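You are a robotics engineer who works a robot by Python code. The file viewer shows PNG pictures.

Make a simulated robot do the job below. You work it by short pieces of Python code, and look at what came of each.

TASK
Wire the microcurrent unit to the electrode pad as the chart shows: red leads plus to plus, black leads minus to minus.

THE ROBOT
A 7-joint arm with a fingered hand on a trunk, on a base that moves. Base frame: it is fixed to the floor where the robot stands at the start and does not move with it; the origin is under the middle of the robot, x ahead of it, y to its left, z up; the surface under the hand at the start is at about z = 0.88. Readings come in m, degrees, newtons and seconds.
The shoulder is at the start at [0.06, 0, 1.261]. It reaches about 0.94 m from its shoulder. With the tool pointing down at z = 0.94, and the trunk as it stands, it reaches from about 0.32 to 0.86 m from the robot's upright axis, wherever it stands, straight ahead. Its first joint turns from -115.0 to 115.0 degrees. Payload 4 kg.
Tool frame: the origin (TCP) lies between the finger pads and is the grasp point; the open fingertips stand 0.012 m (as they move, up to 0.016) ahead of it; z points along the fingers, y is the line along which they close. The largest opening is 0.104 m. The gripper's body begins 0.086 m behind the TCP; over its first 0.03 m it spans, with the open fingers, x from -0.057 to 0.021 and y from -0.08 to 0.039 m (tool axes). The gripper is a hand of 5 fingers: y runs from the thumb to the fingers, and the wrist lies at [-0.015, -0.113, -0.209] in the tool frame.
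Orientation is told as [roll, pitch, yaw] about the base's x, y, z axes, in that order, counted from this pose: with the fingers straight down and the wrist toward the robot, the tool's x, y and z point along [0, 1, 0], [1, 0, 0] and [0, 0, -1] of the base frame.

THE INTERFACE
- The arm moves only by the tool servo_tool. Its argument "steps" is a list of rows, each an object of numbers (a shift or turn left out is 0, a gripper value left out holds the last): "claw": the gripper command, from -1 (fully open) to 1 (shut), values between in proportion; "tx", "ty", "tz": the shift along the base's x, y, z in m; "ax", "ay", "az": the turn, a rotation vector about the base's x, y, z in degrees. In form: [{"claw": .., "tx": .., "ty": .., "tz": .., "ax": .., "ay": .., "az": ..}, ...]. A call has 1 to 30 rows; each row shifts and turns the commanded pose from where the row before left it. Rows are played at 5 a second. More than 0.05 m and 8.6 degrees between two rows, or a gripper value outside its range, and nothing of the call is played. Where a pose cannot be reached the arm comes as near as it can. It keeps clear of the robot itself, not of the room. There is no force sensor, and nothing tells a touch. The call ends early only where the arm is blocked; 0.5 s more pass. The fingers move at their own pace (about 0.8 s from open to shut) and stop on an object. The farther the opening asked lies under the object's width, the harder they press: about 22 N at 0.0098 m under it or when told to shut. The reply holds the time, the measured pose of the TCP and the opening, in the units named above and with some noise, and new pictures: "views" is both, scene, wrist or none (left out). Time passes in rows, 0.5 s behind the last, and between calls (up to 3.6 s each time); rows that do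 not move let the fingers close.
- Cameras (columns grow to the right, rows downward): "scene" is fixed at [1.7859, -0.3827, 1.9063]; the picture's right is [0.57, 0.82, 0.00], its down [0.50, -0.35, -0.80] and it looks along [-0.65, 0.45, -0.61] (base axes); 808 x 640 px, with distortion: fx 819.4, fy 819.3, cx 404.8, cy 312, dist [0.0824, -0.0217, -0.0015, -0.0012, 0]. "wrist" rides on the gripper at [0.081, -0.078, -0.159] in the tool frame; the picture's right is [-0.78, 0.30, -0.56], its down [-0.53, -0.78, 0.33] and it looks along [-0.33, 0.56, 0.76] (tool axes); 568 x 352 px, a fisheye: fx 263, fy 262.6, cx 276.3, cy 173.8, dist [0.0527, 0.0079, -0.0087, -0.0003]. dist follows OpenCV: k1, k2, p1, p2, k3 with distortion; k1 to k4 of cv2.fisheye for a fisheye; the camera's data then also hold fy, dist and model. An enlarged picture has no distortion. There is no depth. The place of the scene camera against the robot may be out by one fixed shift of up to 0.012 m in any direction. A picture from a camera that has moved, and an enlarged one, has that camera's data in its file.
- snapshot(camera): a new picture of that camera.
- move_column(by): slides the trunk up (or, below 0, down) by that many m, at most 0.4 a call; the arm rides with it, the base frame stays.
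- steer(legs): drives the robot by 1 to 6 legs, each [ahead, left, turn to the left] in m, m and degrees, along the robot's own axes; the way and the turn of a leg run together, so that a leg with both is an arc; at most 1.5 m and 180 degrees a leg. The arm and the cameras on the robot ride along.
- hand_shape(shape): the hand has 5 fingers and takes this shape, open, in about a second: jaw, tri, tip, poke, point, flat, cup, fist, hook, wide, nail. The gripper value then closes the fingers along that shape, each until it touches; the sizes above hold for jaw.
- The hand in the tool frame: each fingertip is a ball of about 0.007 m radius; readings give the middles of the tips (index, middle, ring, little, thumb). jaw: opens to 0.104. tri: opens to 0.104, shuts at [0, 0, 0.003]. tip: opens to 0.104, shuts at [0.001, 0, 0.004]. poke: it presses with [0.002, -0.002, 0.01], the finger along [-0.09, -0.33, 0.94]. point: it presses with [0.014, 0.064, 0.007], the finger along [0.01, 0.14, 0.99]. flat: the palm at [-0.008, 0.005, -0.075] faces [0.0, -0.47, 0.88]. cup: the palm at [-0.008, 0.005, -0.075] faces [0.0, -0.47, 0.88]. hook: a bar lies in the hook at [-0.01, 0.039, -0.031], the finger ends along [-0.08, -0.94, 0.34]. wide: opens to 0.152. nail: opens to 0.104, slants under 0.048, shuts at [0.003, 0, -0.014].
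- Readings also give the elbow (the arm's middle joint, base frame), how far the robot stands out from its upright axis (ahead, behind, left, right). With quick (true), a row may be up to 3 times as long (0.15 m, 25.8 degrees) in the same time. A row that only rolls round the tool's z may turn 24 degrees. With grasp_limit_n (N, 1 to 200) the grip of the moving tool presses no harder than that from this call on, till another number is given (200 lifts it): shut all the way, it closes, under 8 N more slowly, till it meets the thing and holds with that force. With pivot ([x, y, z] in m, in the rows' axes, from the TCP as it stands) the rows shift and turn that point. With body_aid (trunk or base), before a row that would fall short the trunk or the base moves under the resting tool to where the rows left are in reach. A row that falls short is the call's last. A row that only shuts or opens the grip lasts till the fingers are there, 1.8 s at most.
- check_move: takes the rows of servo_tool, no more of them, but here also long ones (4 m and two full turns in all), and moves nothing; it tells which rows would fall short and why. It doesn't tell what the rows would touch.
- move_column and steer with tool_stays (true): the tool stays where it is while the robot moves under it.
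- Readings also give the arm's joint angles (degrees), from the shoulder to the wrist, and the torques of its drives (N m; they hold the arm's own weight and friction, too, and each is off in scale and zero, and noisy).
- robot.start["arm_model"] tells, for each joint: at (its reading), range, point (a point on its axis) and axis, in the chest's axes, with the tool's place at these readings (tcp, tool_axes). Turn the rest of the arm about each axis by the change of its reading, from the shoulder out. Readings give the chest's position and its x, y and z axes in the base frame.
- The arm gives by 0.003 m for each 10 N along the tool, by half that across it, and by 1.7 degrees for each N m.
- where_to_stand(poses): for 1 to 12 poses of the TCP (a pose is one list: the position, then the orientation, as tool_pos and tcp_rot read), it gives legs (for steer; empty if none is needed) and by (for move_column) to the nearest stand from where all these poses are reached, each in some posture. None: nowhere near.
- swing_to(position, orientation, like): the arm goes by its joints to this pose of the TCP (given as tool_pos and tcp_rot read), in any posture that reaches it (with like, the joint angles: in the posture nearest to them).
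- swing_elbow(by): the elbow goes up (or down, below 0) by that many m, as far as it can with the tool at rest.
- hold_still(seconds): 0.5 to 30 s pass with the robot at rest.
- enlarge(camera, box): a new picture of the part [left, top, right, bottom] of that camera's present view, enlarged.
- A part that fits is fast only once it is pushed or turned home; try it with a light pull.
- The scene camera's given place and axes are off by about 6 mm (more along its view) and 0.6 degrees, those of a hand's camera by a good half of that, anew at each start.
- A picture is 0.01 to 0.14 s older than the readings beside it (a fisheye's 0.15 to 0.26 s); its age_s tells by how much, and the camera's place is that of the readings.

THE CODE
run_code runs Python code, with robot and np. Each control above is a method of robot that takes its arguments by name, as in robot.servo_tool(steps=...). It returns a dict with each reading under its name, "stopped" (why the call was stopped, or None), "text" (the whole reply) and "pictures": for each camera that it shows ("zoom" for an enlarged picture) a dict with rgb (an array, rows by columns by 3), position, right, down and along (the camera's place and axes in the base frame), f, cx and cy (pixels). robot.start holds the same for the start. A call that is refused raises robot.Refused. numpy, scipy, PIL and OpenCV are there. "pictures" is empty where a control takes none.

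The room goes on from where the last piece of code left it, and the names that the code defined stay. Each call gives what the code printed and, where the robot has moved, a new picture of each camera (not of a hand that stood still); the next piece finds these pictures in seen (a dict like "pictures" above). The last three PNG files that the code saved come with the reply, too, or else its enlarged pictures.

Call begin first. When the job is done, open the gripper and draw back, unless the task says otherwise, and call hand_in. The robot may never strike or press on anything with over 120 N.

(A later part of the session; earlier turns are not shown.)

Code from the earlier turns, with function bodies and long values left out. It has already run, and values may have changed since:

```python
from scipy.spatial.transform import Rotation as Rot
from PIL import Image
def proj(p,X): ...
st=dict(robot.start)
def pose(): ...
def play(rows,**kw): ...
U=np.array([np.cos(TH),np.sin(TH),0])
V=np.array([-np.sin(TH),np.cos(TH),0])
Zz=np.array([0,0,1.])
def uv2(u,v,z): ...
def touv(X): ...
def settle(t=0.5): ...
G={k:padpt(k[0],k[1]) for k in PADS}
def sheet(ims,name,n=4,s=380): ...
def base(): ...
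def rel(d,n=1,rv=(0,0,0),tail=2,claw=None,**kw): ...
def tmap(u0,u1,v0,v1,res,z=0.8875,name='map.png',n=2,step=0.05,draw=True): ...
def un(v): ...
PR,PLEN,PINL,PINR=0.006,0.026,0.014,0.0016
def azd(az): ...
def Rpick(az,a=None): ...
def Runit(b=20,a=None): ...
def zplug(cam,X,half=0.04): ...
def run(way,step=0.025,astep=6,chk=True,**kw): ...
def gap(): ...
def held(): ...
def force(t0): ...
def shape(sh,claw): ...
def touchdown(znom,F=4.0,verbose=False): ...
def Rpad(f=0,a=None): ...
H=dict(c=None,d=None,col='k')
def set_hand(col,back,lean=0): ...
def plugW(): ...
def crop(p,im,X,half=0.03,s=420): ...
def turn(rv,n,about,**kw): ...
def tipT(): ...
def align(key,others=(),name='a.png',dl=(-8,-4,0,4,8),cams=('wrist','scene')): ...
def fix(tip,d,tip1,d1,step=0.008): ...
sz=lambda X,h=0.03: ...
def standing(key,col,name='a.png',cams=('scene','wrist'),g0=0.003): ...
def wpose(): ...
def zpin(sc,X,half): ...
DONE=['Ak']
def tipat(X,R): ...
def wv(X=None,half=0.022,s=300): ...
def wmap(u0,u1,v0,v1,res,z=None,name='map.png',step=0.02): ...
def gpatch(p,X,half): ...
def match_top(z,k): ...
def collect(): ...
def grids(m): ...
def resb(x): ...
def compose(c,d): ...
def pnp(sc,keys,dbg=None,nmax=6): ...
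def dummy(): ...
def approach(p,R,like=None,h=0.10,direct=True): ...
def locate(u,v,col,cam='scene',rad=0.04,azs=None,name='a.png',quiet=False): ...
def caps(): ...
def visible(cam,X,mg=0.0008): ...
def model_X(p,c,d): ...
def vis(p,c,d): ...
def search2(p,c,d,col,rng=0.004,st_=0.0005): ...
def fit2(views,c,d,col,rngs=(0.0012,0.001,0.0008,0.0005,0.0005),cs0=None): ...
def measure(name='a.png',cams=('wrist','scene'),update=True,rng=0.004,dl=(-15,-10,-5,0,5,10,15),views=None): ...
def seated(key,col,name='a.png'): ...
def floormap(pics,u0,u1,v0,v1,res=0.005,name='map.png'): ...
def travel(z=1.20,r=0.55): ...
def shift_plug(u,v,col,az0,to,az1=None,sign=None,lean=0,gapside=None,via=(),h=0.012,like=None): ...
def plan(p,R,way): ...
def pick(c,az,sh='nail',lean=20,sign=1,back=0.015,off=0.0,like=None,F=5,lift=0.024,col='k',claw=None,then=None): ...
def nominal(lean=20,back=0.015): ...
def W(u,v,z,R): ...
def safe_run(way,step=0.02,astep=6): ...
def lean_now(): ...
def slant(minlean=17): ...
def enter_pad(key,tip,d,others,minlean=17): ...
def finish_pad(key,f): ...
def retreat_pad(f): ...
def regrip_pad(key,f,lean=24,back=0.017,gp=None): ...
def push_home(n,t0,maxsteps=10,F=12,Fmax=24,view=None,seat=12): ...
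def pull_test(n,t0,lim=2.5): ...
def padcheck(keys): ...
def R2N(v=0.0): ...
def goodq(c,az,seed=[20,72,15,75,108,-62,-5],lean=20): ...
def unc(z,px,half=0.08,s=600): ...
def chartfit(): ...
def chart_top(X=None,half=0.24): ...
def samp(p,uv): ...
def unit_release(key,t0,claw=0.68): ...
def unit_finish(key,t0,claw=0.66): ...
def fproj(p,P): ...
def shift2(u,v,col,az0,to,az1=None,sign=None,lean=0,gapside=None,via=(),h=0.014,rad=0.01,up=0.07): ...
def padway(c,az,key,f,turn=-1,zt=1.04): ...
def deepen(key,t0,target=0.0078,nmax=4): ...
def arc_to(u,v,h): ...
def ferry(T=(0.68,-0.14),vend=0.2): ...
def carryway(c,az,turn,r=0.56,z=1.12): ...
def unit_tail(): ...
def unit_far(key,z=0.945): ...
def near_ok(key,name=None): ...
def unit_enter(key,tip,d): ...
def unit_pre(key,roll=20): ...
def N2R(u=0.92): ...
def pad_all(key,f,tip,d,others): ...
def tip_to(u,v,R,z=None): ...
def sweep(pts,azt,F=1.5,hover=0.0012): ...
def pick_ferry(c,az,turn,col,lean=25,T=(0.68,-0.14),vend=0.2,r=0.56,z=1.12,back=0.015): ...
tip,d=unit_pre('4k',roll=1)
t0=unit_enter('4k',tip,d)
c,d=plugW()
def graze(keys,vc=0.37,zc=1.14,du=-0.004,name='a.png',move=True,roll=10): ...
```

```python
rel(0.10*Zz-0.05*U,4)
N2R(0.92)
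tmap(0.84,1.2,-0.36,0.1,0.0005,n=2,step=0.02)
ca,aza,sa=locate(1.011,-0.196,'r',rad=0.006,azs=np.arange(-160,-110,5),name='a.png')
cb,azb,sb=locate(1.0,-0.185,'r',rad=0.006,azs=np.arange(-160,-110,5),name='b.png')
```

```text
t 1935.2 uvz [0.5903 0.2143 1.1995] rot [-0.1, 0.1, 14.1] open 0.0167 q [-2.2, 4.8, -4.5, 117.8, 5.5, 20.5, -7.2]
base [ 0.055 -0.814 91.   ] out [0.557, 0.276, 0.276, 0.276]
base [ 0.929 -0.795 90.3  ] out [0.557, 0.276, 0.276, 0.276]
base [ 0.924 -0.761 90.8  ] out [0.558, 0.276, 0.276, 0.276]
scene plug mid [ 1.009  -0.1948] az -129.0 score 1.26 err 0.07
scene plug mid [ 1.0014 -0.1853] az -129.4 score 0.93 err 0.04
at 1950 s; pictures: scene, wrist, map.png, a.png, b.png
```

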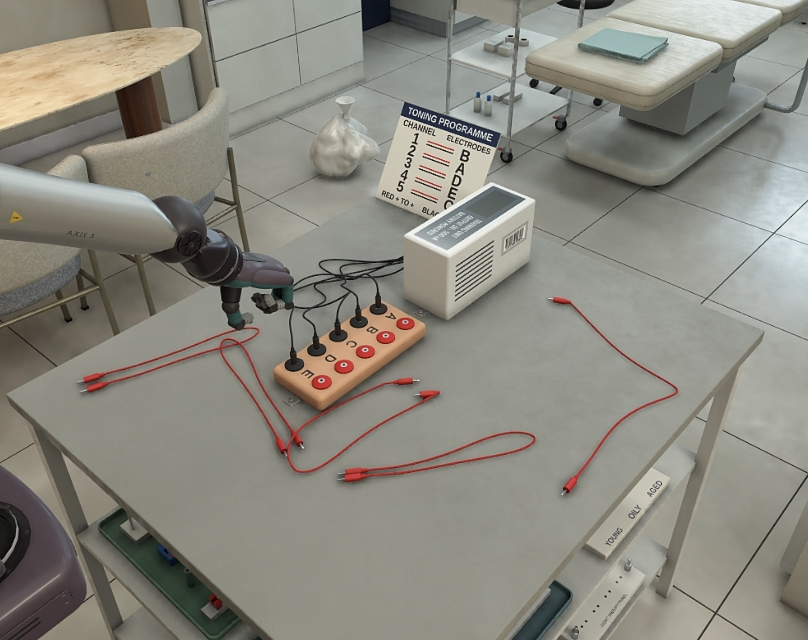

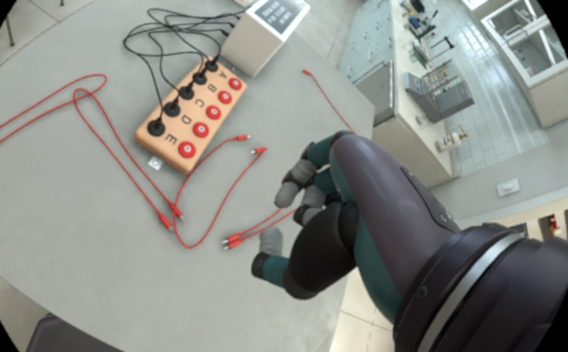

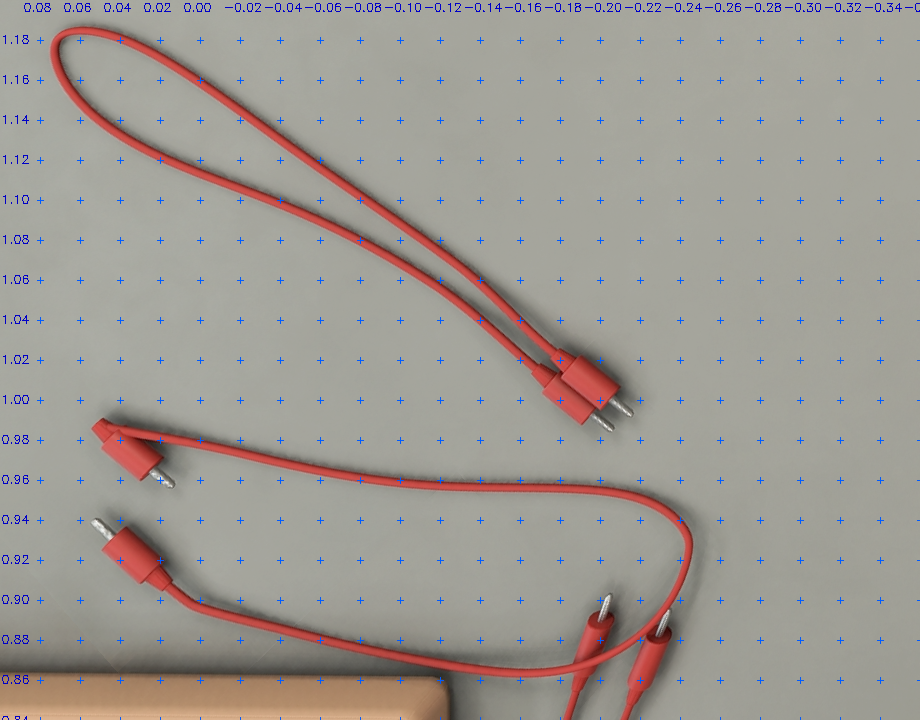

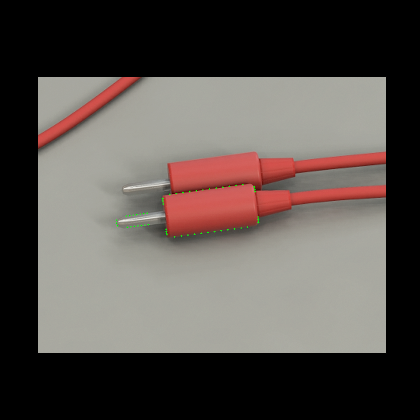

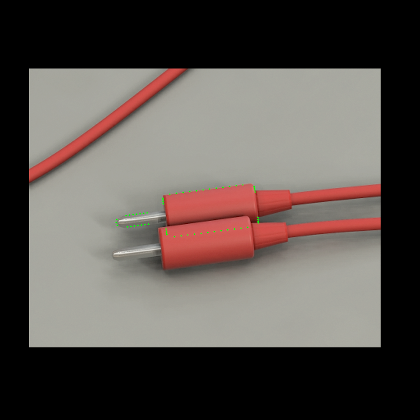

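```python
def groove(c,az,pts,away=None):
    a0=az if abs((az-90-base()[2]+180)%360-180)<95 else az+180; R=Rpick(a0,0)
    X=c-0.012*azd(az)+(0 if away is None else 0.0008*azd(away))
    if not approach(X+0.004*Zz,R): return False
    shape('tip',0.8); play([{'claw':1.0},{},{}],grasp_limit_n=8); f=np.array(st['fingertips']); gq=(f[0]+f[4])/2
    p=X-R@gq; run([(p+0.03*Zz,R)],step=0.03); touchdown(p[2]+0.011,F=2.5); z=st['tool_pos'][2]
    q0=touv(X)[:2]
    for q in pts:
        dq=np.array(q)-q0; rel(dq[0]*U+dq[1]*V,int(np.ceil(np.linalg.norm(dq)/0.008)),tail=0); q0=np.array(q)
    play([{},{}]); rel(0.06*Zz,3); return True
groove(ca,aza,[(1.002,-0.222),(1.02,-0.26),(1.07,-0.31)],away=aza+90)
rel(0.1*Zz-0.12*U,4)
c1,az1,s1=locate(1.07,-0.31,'r',rad=0.03,azs=np.arange(-170,-50,6),name='a.png')
```

```text
t 1954.8 uvz [ 1.0099 -0.1976  0.9915] rot [0.0, -0.2, 154.4] open 0.0167 q [32.2, 50.1, 12.2, 92.8, 47.2, 37.5, -113.8]
t 1961.0 uvz [ 1.009  -0.1925  0.9197] rot [0.0, -0.2, 154.4] open 0.0 q [32.7, 60.4, 13.5, 89.1, 50.3, 32.5, -120.9]
touch [(0.9046, np.float64(-0.9)), (0.9037, np.float64(-1.0)), (0.9035, np.float64(0.4)), (0.9034, np.float64(3.6))]
nothing of that colour
at 1974 s; pictures: scene, wrist, 3159_zoom.png
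```

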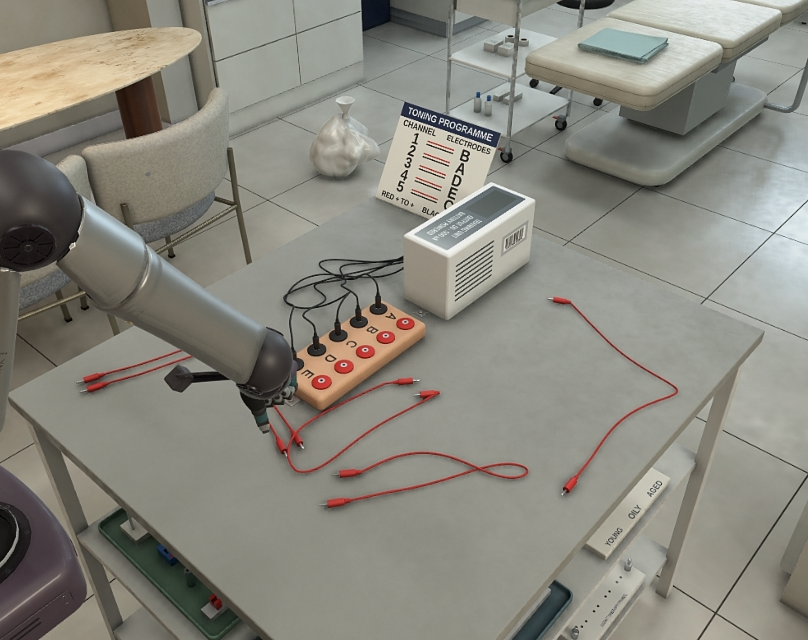

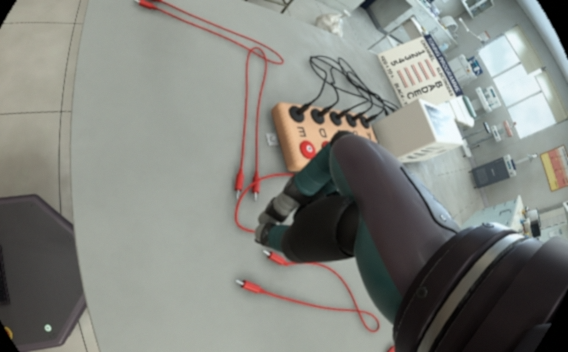

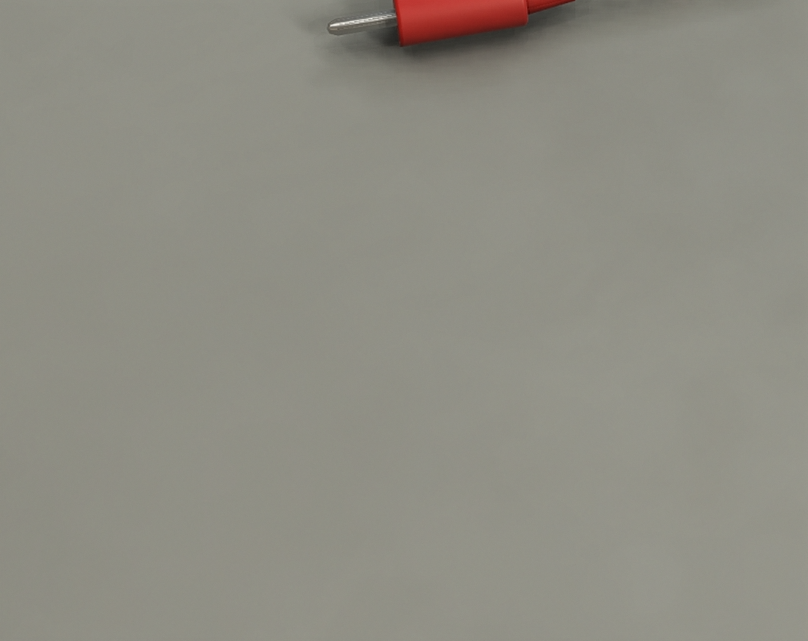

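```python
c1,az1,s1=locate(1.025,-0.245,'r',rad=0.025,azs=np.arange(-170,-80,6),name=None)
def redway(c,az,key,f=90,lean=28,back=0.018,turn=-1,zt=1.03):
    nominal(lean,back); Rp=Rpad(f,lean); u0,v0=touv(c-back*azd(az))[:2]; u1,v1=touv(G[key]-0.05*azd(f))[:2]+np.array([0.03,0])
    da=(f-az)%360 if turn>0 else -((az-f)%360); n=max(1,int(np.ceil(abs(da)/55)))
    way=[W(u0,v0,0.96,Rpick(az,lean))]
    for i in range(1,n+1):
        s=i/(n+1); way.append(W(u0+(u1-u0)*s,v0+(v1-v0)*s,zt,Rpick(az+da*i/n,lean)))
    return way+[W(u1,v1,zt,Rp),(tipat(G[key]+0.03*Zz,Rp),Rp)]
way=redway(c1,az1,'Ar')
ok=s1>0.9 and pick(c1,az1,lean=28,back=0.018,col='r',then=way)
if ok: ok=safe_run(way)
if ok:
    ims=[]
    for f in (90,102,114):
        Rp=Rpad(f,28); 
        if not safe_run([(tipat(G['Ar']+0.025*Zz,Rp),Rp)],astep=4): break
        X=G['Ar']+0.03*Zz; z=zplug('scene',X,0.05); ims.append(crop(z,z['rgb'],X,0.045,400))
    sheet(ims,'a.png',n=3,s=400)
```

```text
scene plug mid [ 1.0241 -0.248 ] az -126.8 score 1.30 err 0.09
plan 17 [ 42.  78.  21.  68.  22.  59. -91.] [ -0.  94. -18.  20. -79. -43.   8.] 18 0.0 1.23
plan -7 [  17.   78.  -21.   68. -114.  -77.   70.] [ -5.  97. -49.  20. -49. -48.  11.] 18 0.0 1.09
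t 1983.1 uvz [ 1.0248 -0.2469  1.1792] rot [28.1, 0.0, 156.8] open 0.0 q [41.7, 42.4, 20.1, 75.5, 29.0, 82.1, -76.7]
t 1985.4 uvz [ 1.0248 -0.2469  0.9746] rot [28.1, 0.0, 156.8] open 0.0 q [40.9, 63.7, 18.7, 76.2, 26.5, 64.6, -89.1]
t 1990.0 uvz [ 1.0389 -0.2269  0.9192] rot [28.1, 0.0, 156.9] open 0.0218 q [39.6, 73.3, 17.9, 66.3, 25.1, 65.4, -89.9]
scene plug mid [ 1.0242 -0.2481] az -126.7 score 1.30 err 0.08
wrist plug mid [ 1.0232 -0.2499] az -126.3 score 1.28 err 0.07
t 1991.5 uvz [ 1.0238 -0.2495  0.8886] rot [27.6, 0.2, 156.7] open 0.0218 q [40.5, 74.6, 18.4, 71.4, 25.2, 59.6, -93.2]
touch [(0.8747, np.float64(-0.4)), (0.8743, np.float64(0.9)), (0.874, np.float64(3.2)), (0.8741, np.float64(7.1))]
gap 0.0215 0.0221 open 0.0074
t 2015.4 uvz [0.8345 0.1446 0.9811] rot [-62.3, -0.2, -166.5] open 0.0066 q [2.3, 91.4, -2.7, 23.7, -91.4, -39.8, 4.0]
t 2016.4 uvz [0.8349 0.1448 0.9759] rot [-61.9, 0.3, -166.5] open 0.0066 q [2.2, 92.2, -3.4, 22.6, -92.0, -39.8, 5.1]
CHECK: would fall short: row 1 (row 1: joint 4 at its end (1 is at the shoulder); short by 0.002 m and 6.0 degrees; the last pose is in reach with the trunk moved by -0.1 m; with body_aid the robot looks for a place from which the rows are in reach)
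at 2016 s; pictures: scene, wrist, w.png, a.png
```

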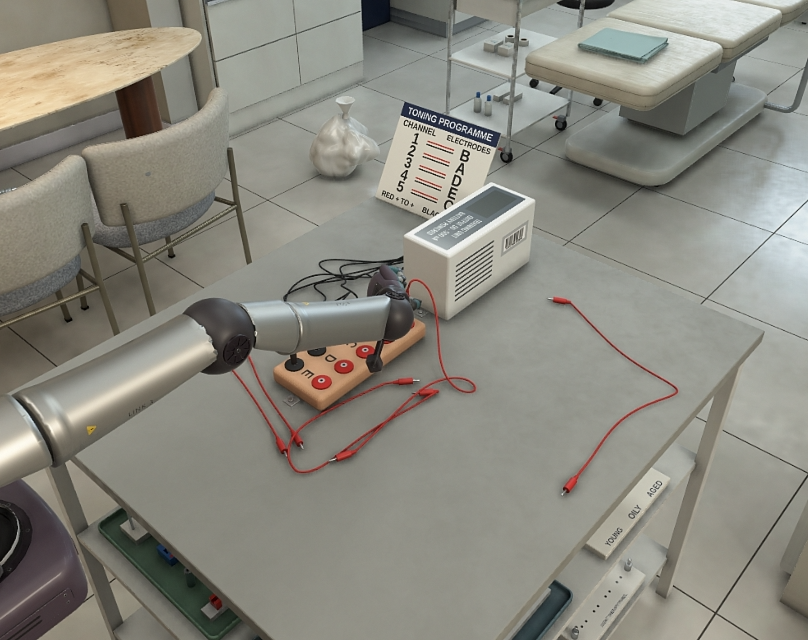

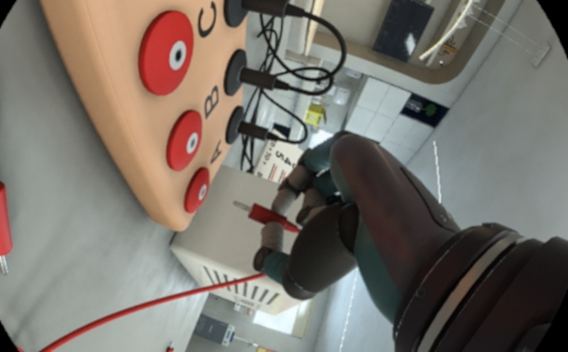

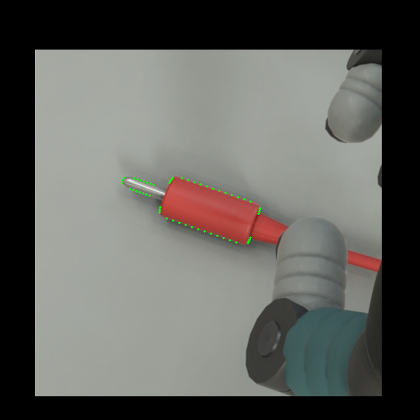

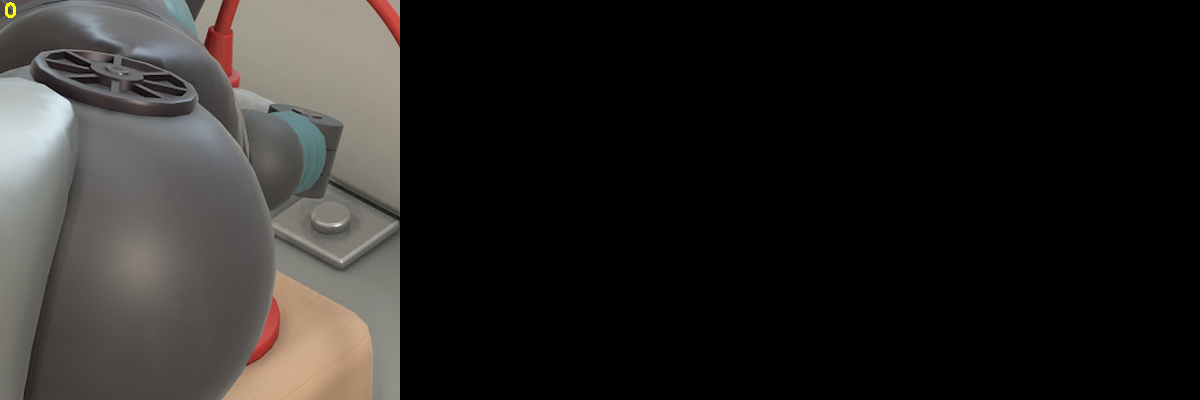

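```python
ims=[]
for f,ln in ((78,28),(68,28),(72,34)):
    Rp=Rpad(f,ln)
    if not safe_run([(tipat(G['Ar']+0.028*Zz,Rp),Rp)],astep=4): break
    X=G['Ar']+0.03*Zz; z=zplug('scene',X,0.05); ims.append(crop(z,z['rgb'],X,0.045,400))
sheet(ims,'a.png',n=3,s=400)
```

```text
t 2018.2 uvz [0.8378 0.1451 0.9792] rot [-62.1, 0.0, -178.3] open 0.0066 q [1.8, 87.6, 6.9, 34.2, -80.9, -24.6, -11.1]
t 2019.8 uvz [0.8376 0.1435 0.979 ] rot [-62.1, 0.0, 171.2] open 0.0066 q [0.1, 85.4, 10.3, 39.2, -51.1, -14.9, -38.4]
t 2021.3 uvz [0.8384 0.1484 0.9781] rot [-55.8, 0.0, 175.8] open 0.0066 q [1.1, 87.7, 9.6, 31.3, -98.6, -17.5, 10.8]
at 2021 s; pictures: scene, wrist, a.png
```

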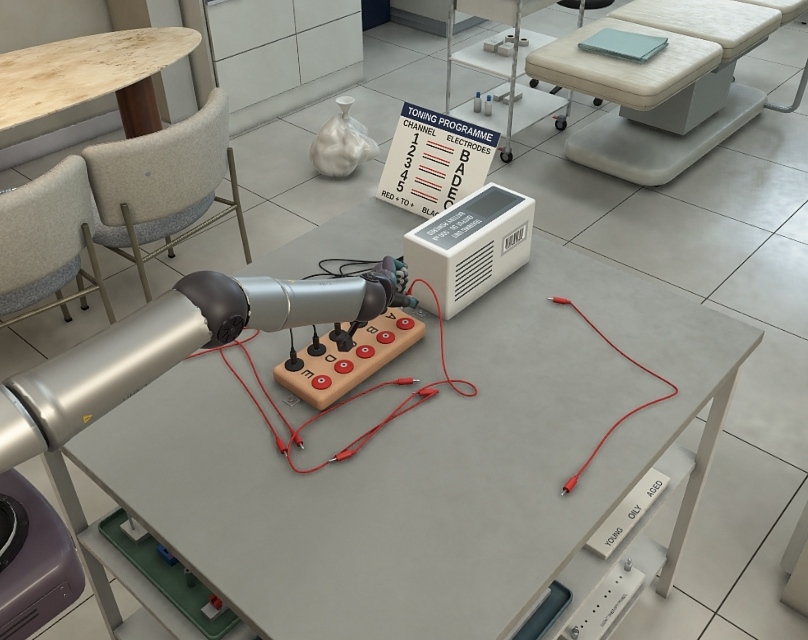

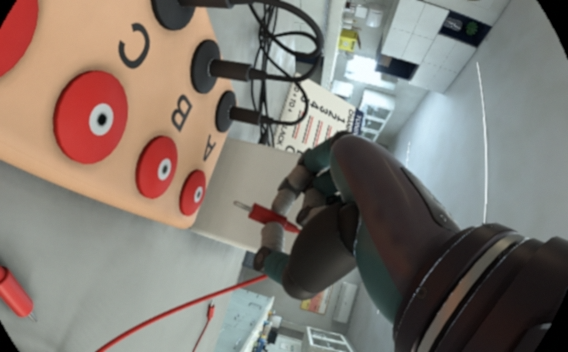

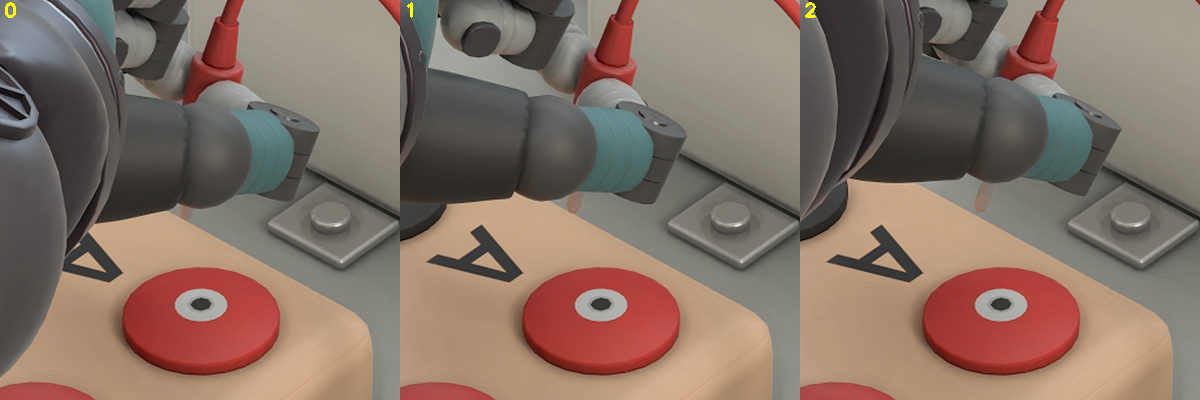

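```python
nominal(18,0.018); H['g'][1]=-0.002; H['c'][1]=-0.002
tip,d=align('Ar',['Br','Cr'],dl=(-10,-5,0,5,10))
```

```text
front [21.3 -3.4 -6.2] lean 11.0 side -2.1 back 19.4 off [-0.7 -0.7  3.6] skew 1.4 ['24/30+7', '10/11+6'] gap 0.0222
   tip-socket uvz mm [-1.3 -6.7 29.6] axis [-0.085 -0.385 -0.919] skew 0.5 [('Ar', array([-1.4,  0.1,  1.3])), ('Ar', array([-0., -0.,  0.]))]
at 2021 s; pictures: a.png
```

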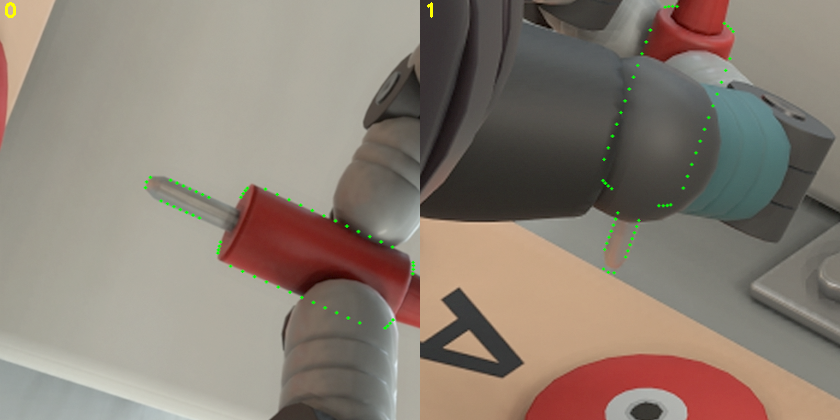

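```python
def tipviews(key,name='b.png',half=0.012):
    X=G[key]+0.004*Zz; ims=[]
    for cam in ('wrist','scene'):
        z=zplug(cam,X,0.03); c,d=plugW(); ims.append(crop(z,z['rgb'],X,half,450))
    sheet(ims,name,n=2,s=450)
def lean_to(tip,d,lean,target):
    """turn the hand about its own y until it leans `lean`, and put the tip at target"""
    R=pose()[1]; cur=np.degrees(np.arcsin(-R[2,2])); y=R[:,1].copy(); y[2]=0
    d1=Rot.from_rotvec(un(y)*(lean-cur),degrees=True).apply(d); fix(tip,d,target,d1,step=0.006); return d1
d1=lean_to(tip,d,32,G['Ar']+0.009*Zz)
print(np.degrees(np.arcsin(-pose()[1][2,2])))
tip,d=align('Ar',['Br','Cr'],name=None,dl=(-6,-3,0,3,6))
rel(G['Ar']+0.003*Zz-tip,2)
tip,d=align('Ar',['Br','Cr'],dl=(-6,-3,0,3,6)); tipviews('Ar')
```

```text
31.899945681440812
front [21.1 -1.2 -3.3] lean 14.0 side -1.4 back 20.0 off [-1.3  1.3  5.4] skew 1.3 ['25/28+7', '10/13+4'] gap 0.0222
   tip-socket uvz mm [-0.4  3.3  8. ] axis [-0.071 -0.3   -0.951] skew 0.7 [('Ar', array([-1.4, -0. ,  1.6])), ('Ar', array([-0., -0.,  0.]))]
front [19.7 -3.6 -6. ] lean 11.3 side -4.9 back 17.9 off [-0.8 -0.1  4. ] skew 0.8 ['25/26+6', '11/14+2'] gap 0.0220
   tip-socket uvz mm [ 2.2 -2.6  4.7] axis [-0.025 -0.359 -0.933] skew 0.7 [('Ar', array([-1. , -0.1,  0.9])), ('Br', array([-0., -0.,  0.]))]
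at 2024 s; pictures: scene, wrist, a.png, b.png
```

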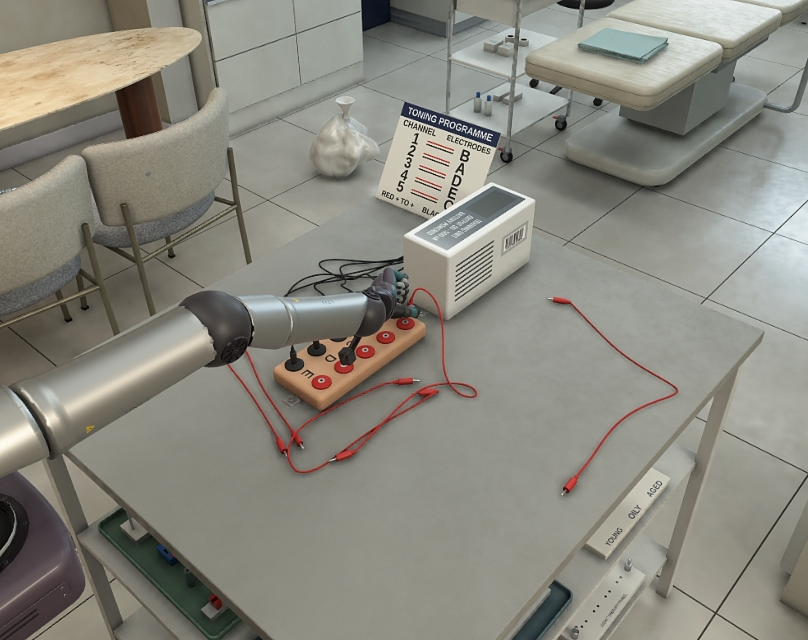

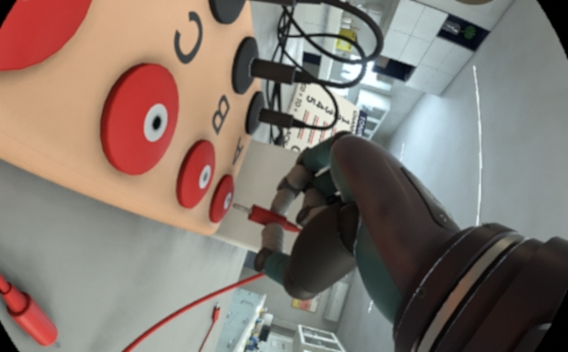

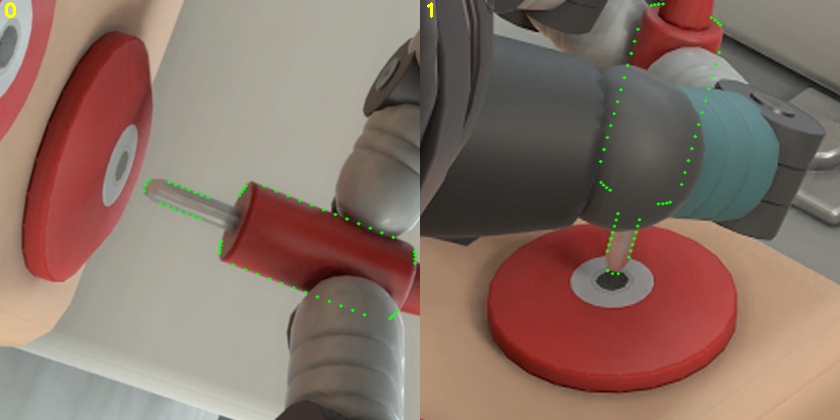

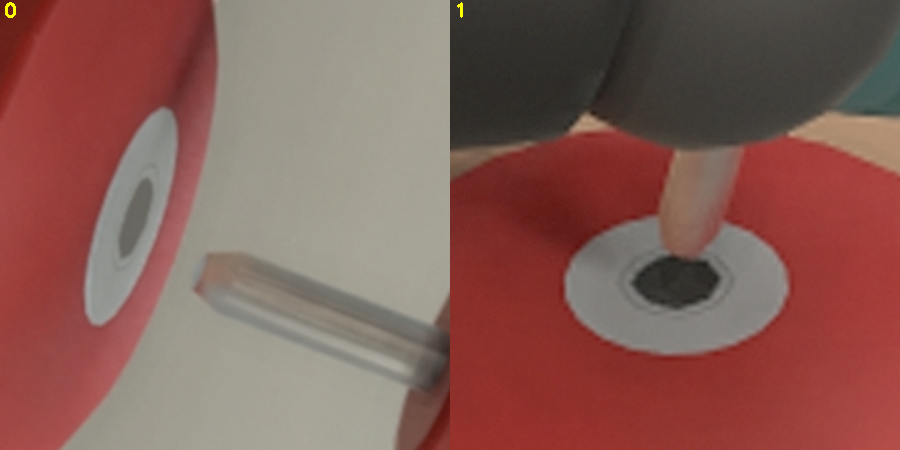

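```python
TV={}
def tipviews(key,name='b.png',half=0.012):
    X=G[key]+0.004*Zz; ims=[]
    for cam in ('wrist','scene'):
        z=zplug(cam,X,0.03); im=crop(z,z['rgb'],X,half,450)
        k=half*z['f']/((X-z['position'])@z['along']); J=np.stack([(proj(z,X+1e-3*e)[0]-proj(z,X)[0]) for e in (U,V,Zz)],1)*450/(2*k)
        TV[cam]=J; ims.append(im)
    sheet(ims,name,n=2,s=450)
def manual_tip(tw,hw,ts,hs):
    A=np.vstack([TV['wrist'],TV['scene']]); b=np.r_[np.array(tw)-hw,np.array(ts)-hs]
    x,res,_,sv=np.linalg.lstsq(A,b,rcond=None); print('tip-hole uvz mm',x.round(2),'res px',(A@x-b).round(1),'sv',sv.round(1)); return (x[0]*U+x[1]*V+x[2]*Zz)/1000
tipviews('Ar',name='b.png')
dl_=manual_tip((203,272),(136,217),(690,251),(677,281))
```

```text
tip-hole uvz mm [ 2.23 -1.76  4.64] res px [-6.   3.2 -3.5 -6. ] sv [26.8 25.   8.8]
at 2024 s; pictures: b.png
```

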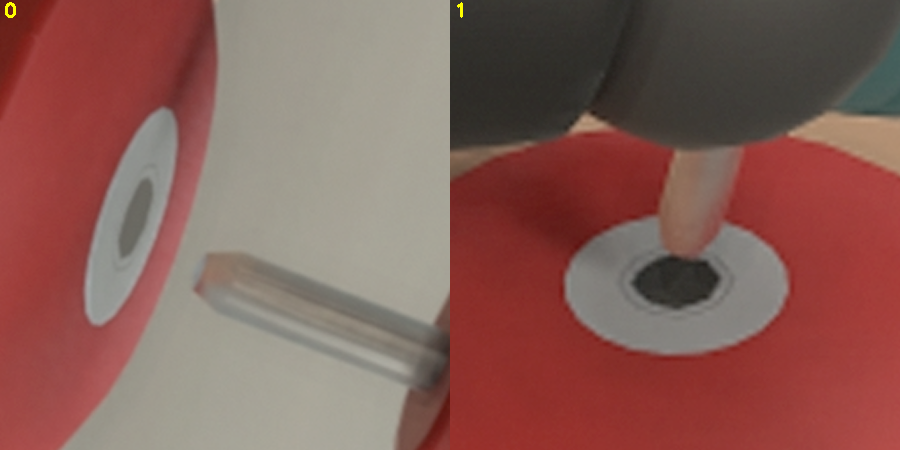

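```python
t0=np.array(st['joint torques'])
rel(-dl_+0.0012*Zz+0.0003*azd(72),2); tipviews('Ar',name='b.png'); print(touv(force(t0)).round(1))
```

```text
[ 1.1 -4.9  2.3]
at 2025 s; pictures: scene, wrist, b.png
```

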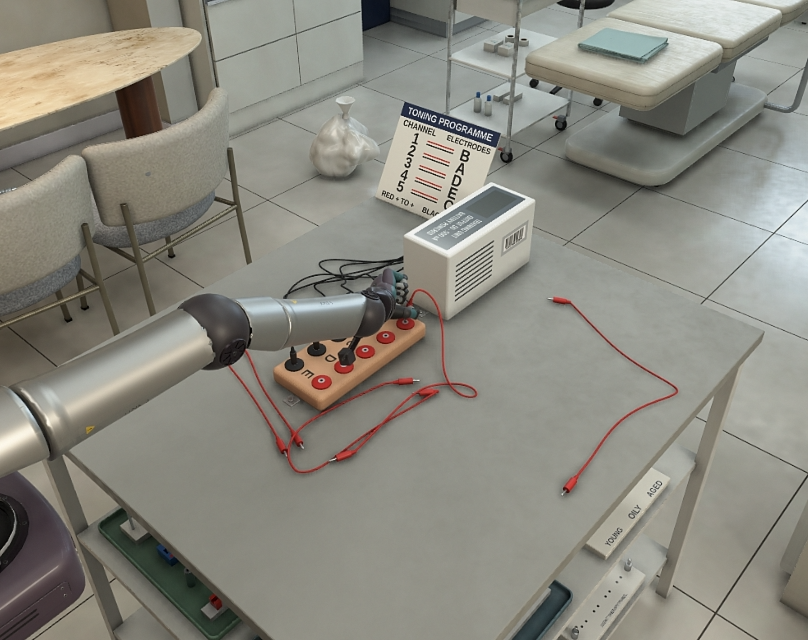

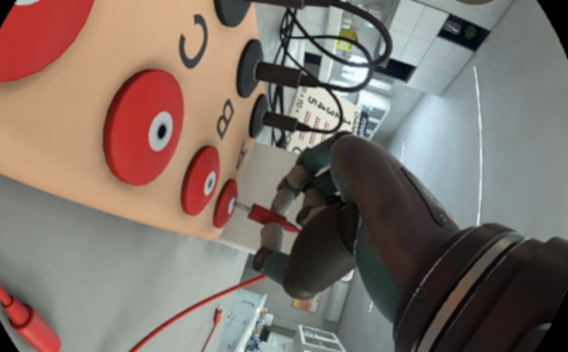

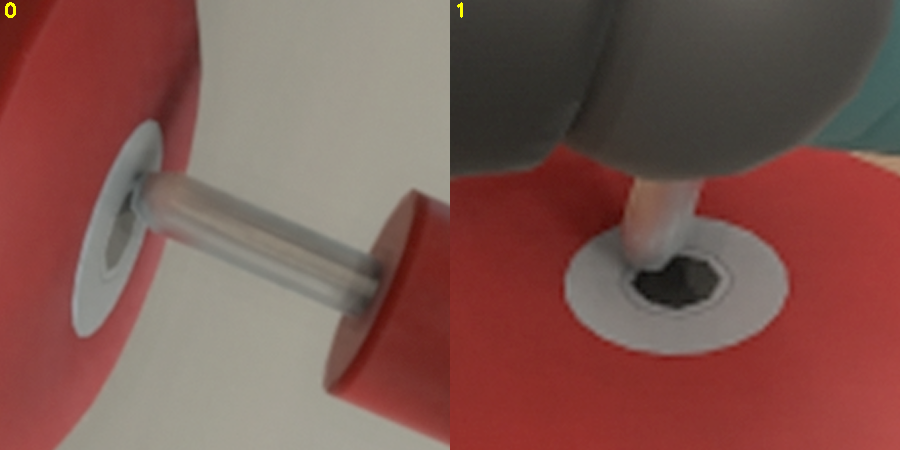

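```python
dl_=manual_tip((139,198),(119,229),(649,259),(677,283))
rel(-0.8*(dl_-dl_[2]*Zz),1,tail=3); tipviews('Ar',name='b.png'); print(touv(force(t0)).round(1))
```

```text
tip-hole uvz mm [-1.95  0.03  0.51] res px [ 1.4 -0.8  0.8  1.4] sv [26.8 24.9  9.1]
[-0.   0.8 -0.7]
at 2026 s; pictures: scene, wrist, b.png
```

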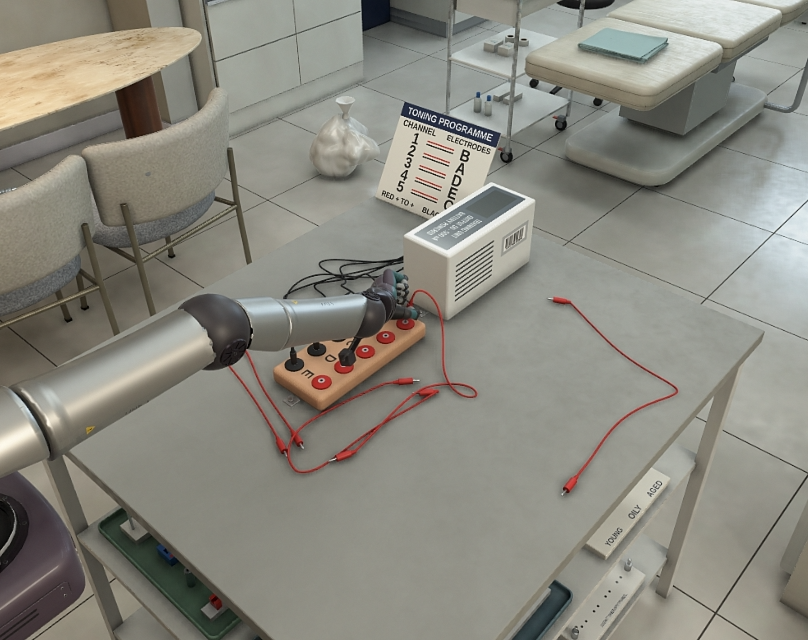

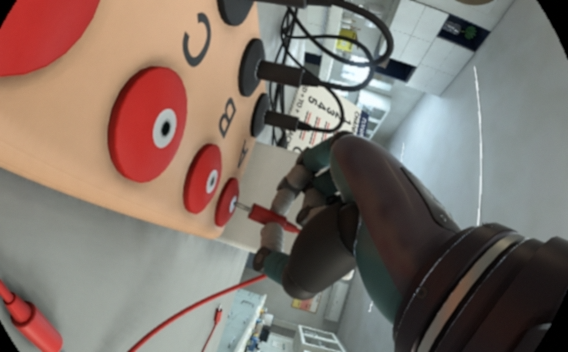

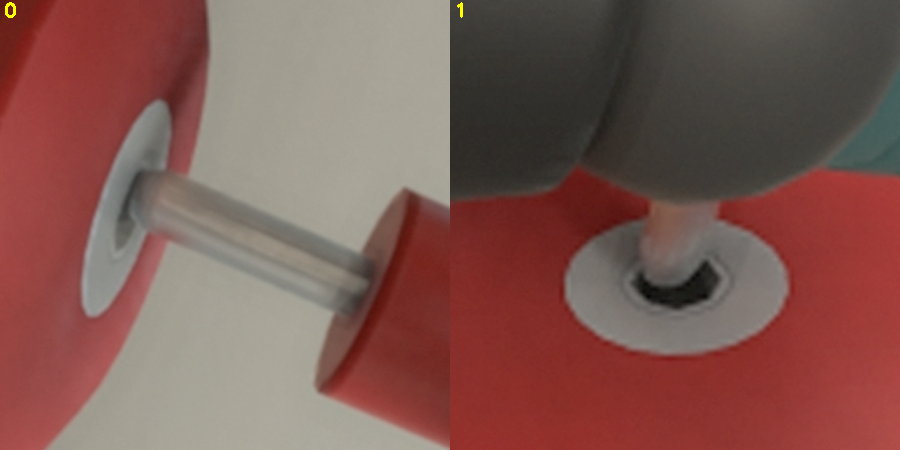

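```python
def wsock(key,half=0.022):
    X=G[key]+0.012*Zz; z=zpin(wpose(),X,half*1.3); return crop(z,z['rgb'],X,half,300)
def upright(key,t0,n=5,down=0.002):
    c,d=plugW(); L_=(tipT()-H['g'])@H['d']; s=L_*np.array([d[0],d[1],0.]); ims=[]
    rel(0.0028*d,2,tail=1); ims.append(wsock(key)); print(touv(force(t0)).round(1),gap(),(touv(s)*1000).round(1))
    for i in range(n):
        rel(s/n-down/n*Zz,1,tail=1); ims.append(wsock(key)); print(touv(force(t0)).round(1),gap())
        if not held(): break
    sheet(ims,'a.png',n=3,s=300)
rel(0.0004*U,1,tail=0); nominal(12,0.019); H['c'][1]-=0.003; H['g'][1]-=0.002; H['d']=un(H['d']+[0,-0.035,0])
upright('Ar',t0); Image.fromarray(sz(G['Ar']+0.02*Zz,0.035)).save('b.png')
```

```text
[0.  0.2 1.8] 0.0222 [ -2.4 -11.1   0. ]
[ 0.8 -1.9  3.4] 0.0211
[-0.1  0.3  2.3] 0.0215
[ 1.6 -3.2  3.2] 0.0217
[0.  1.1 1.8] 0.0217
[0.3 2.4 0.5] 0.0215
at 2031 s; pictures: scene, wrist, a.png, b.png
```

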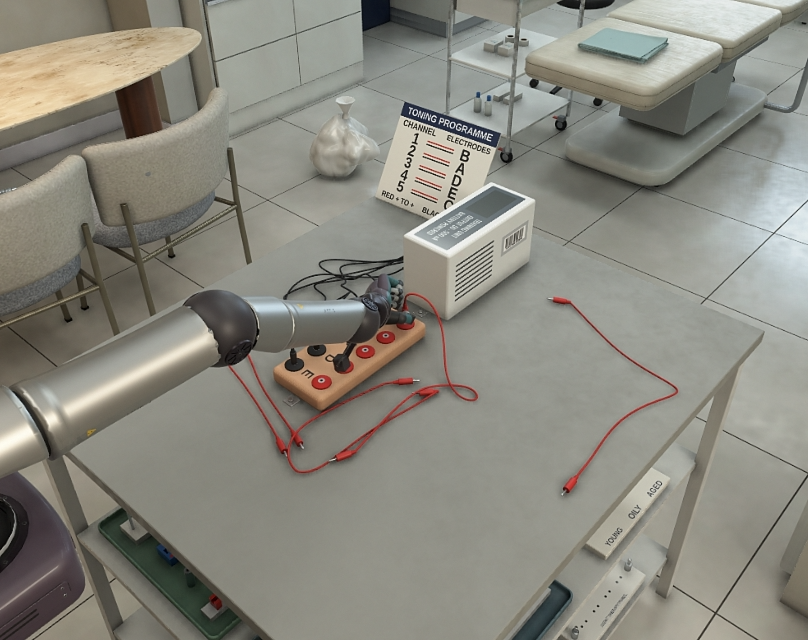

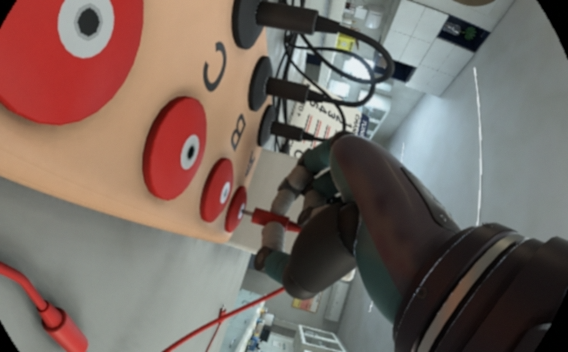

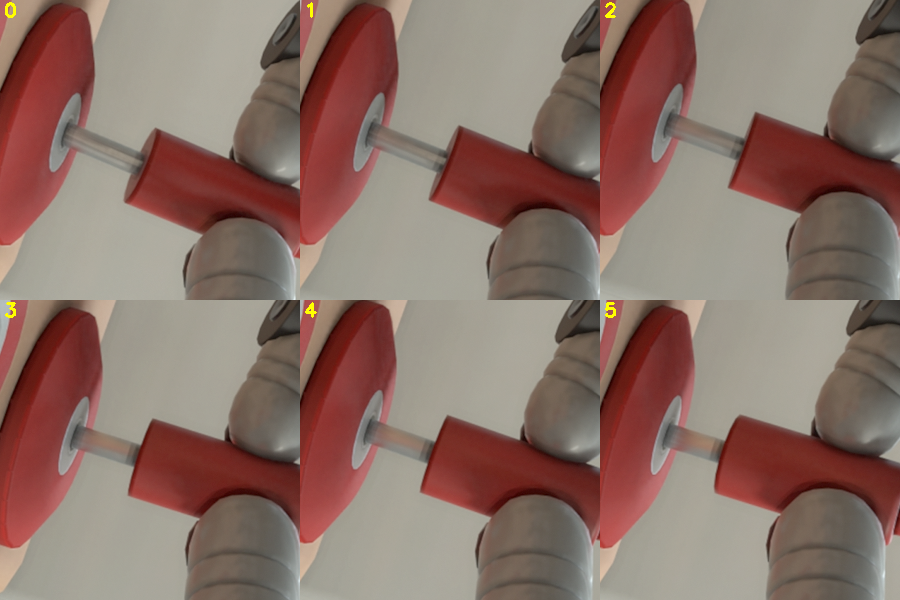

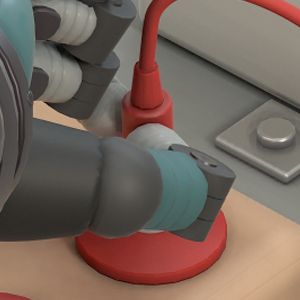

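```python
def grip_off(key,f,n=4):
    out=[]
    for i in range(n):
        settle(); p,R=pose(); ft=np.array(st['fingertips']); out.append(p+R@((ft[0]+ft[4])/2)-G[key])
    o=np.mean(out,0); print('grip centre: along f %.1f, left %.1f, up %.1f mm'%(o@azd(f)*1000,o@azd(f+90)*1000,o[2]*1000)); return o
o=grip_off('Ar',72)
gp,d=standing('Ar','r',name='a.png',cams=('wrist',))
```

```text
grip centre: along f -4.9, left -2.1, up 26.1 mm
Ar shoulder gap mm [8.9] axis [-0.007  0.001 -1.   ] ['24/26+2']
at 2033 s; pictures: scene, wrist, a.png
```

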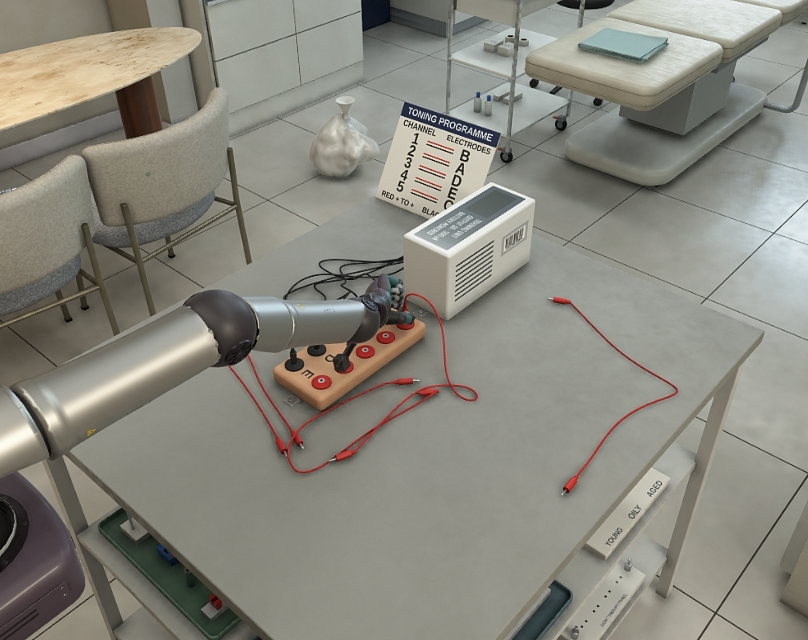

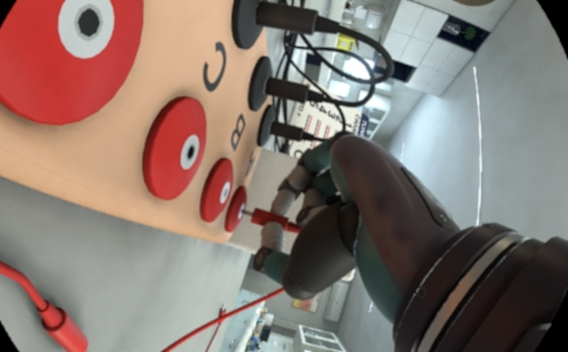

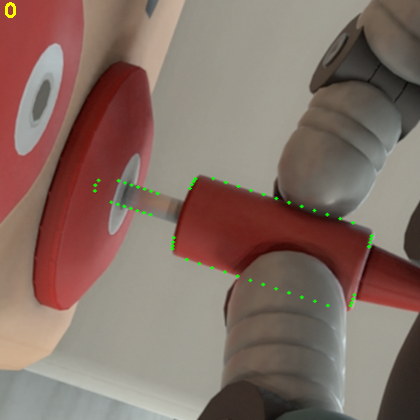

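```python
for i in range(3):
    rel(-0.0012*Zz,1,tail=1); gp,d=standing('Ar','r',name=None,cams=('wrist',)); print(touv(force(t0)).round(1),gap())
    if gp<0.0075: break
if gp<0.008:
    play([{'claw':0.64},{},{}]); gp,d=standing('Ar','r',name=None,cams=('wrist',))
    o=grip_off('Ar',72,2)
    rel(0.0036*azd(72)+(gp+0.017-o[2])*Zz,2); play([{'claw':1.0},{},{}],grasp_limit_n=5); print(gap())
    o=grip_off('Ar',72,3); set_hand('r',0.017,32); H['g'][2]=-0.0138
    measure('a.png',dl=(-5,0,5))
```

```text
Ar shoulder gap mm [8.8] axis [-0.01   0.005 -1.   ] ['23/25+2']
[ 1.3 -3.2  4.2] 0.022
Ar shoulder gap mm [8.1] axis [ 0.007 -0.017 -1.   ] ['24/26+2']
[ 0.8 -2.6  4.5] 0.021699999999999997
Ar shoulder gap mm [5.4] axis [ 0.    -0.003 -1.   ] ['25/27+2']
[ 1.  -3.1  4.2] 0.021699999999999997
Ar shoulder gap mm [6.7] axis [-0.031 -0.014 -0.999] ['32/34+0']
grip centre: along f -7.2, left 0.8, up 23.1 mm
0.022199999999999998
grip centre: along f -3.0, left -0.4, up 23.9 mm
front [16.8 -1.8 -3.3] lean 29.9 side -0.9 back 17.2 off [-1.1 -0.   2. ] skew 0.5 ['30/32+0', '13/16+0'] gap 0.0222
at 2042 s; pictures: scene, wrist, a.png
```

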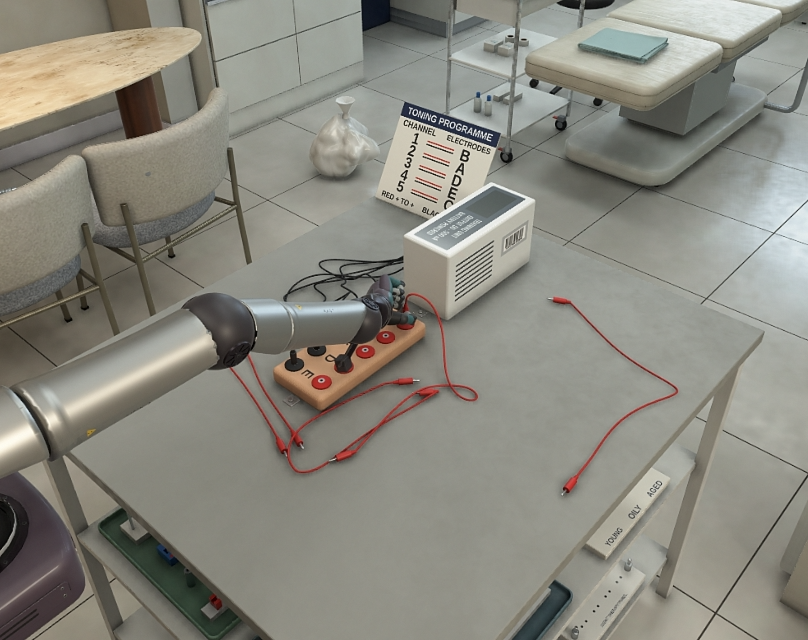

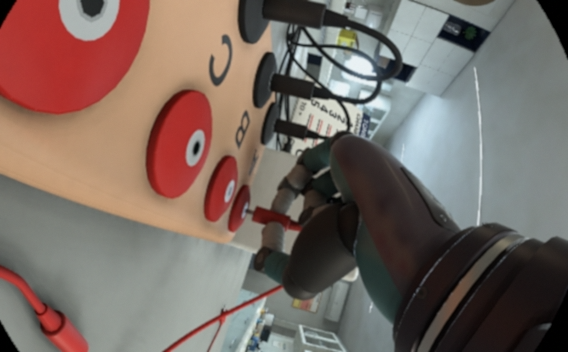

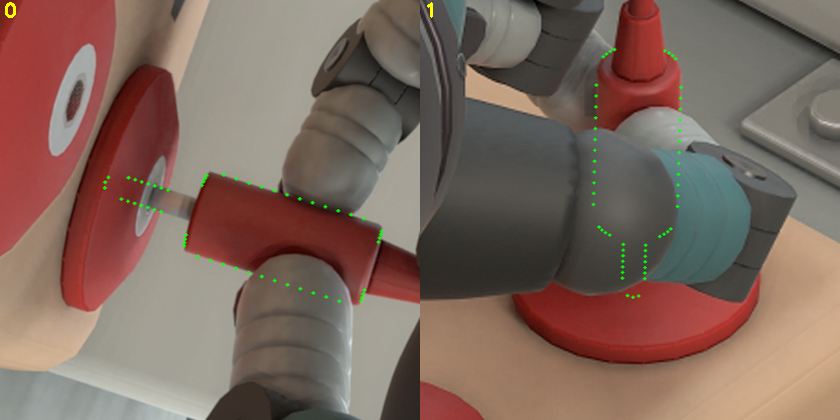

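```python
def regrip_red(key,f,lean=35,back=0.017,e0=0.002):
    play([{'claw':0.65},{},{}]); p,R=pose(); gW=p+R@H['g']; y=R[:,1].copy(); y[2]=0; cur=np.degrees(np.arcsin(-R[2,2]))
    if abs(lean-cur)>1: turn(un(y)*(lean-cur),2,gW)
    e=e0
    for i in range(3):
        rel(e*azd(f),1); play([{'claw':1.0},{},{}],grasp_limit_n=5); set_hand('r',back,lean); H['g'][2]=-0.0138
        views,cs,d=measure('b.png',dl=(-5,0,5)); p,R_=pose()
        off=H['c']-((H['c']-H['g'])@H['d'])*H['d']-H['g']; e1=(R_@off)@azd(f)
        e2=-grip_off(key,f,2)@azd(f)-0.0008; e=(e1+e2)/2; print('   off-centre %.1f / %.1f mm'%(e1*1000,e2*1000))
        if abs(e)<0.0013 and held(): return True
        play([{'claw':0.66},{},{}])
    return False
def finish_red(key):
    t0=np.array(st['joint torques'])
    ok,ims=push_home(-Zz,t0,maxsteps=9,view=lambda:wsock(key),seat=14); sheet(ims[-6:],'a.png',n=3,s=300)
    if not held(): return False
    okp=pull_test(-Zz,t0)
    play([{'claw':0.64},{},{}]); gp,d=standing(key,'r',name='b.png',cams=('wrist',))
    return okp,gp
if regrip_red('Ar',72): print(finish_red('Ar'))
```

```text
front [17.3  0.1 -4. ] lean 30.2 side -0.4 back 17.3 off [-0.6  1.5  1.1] skew 0.8 ['29/33+0', '10/15+0'] gap 0.0228
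grip centre: along f 0.2, left -1.2, up 24.1 mm
   off-centre 1.2 / -1.0 mm
push [(1.1, 4.0, 20.6), (1.4, 8.6, 20.6), (1.4, 11.7, 20.4), (2.5, 13.8, 20.4), (2.9, 16.8, 20.4), (3.2, 20.0, 20.4), (4.5, 20.9, 20.4), (9.4, 14.2, 20.1), 'snap', (9.5, 17.1, 20.1)]
pull [(0.0, 15.7), (-0.3, 12.7), (-0.5, 9.9), (0.3, 7.9), (0.0, 3.5), (-0.1, 3.7), (-0.8, 0.1), (-1.1, -2.0), (-1.3, -3.8)] gap 0.0216
Ar shoulder gap mm [-1.5] axis [-0.006 -0.116 -0.993] ['27/36+0']
(np.True_, -0.0015)
at 2062 s; pictures: scene, wrist, a.png, b.png
```

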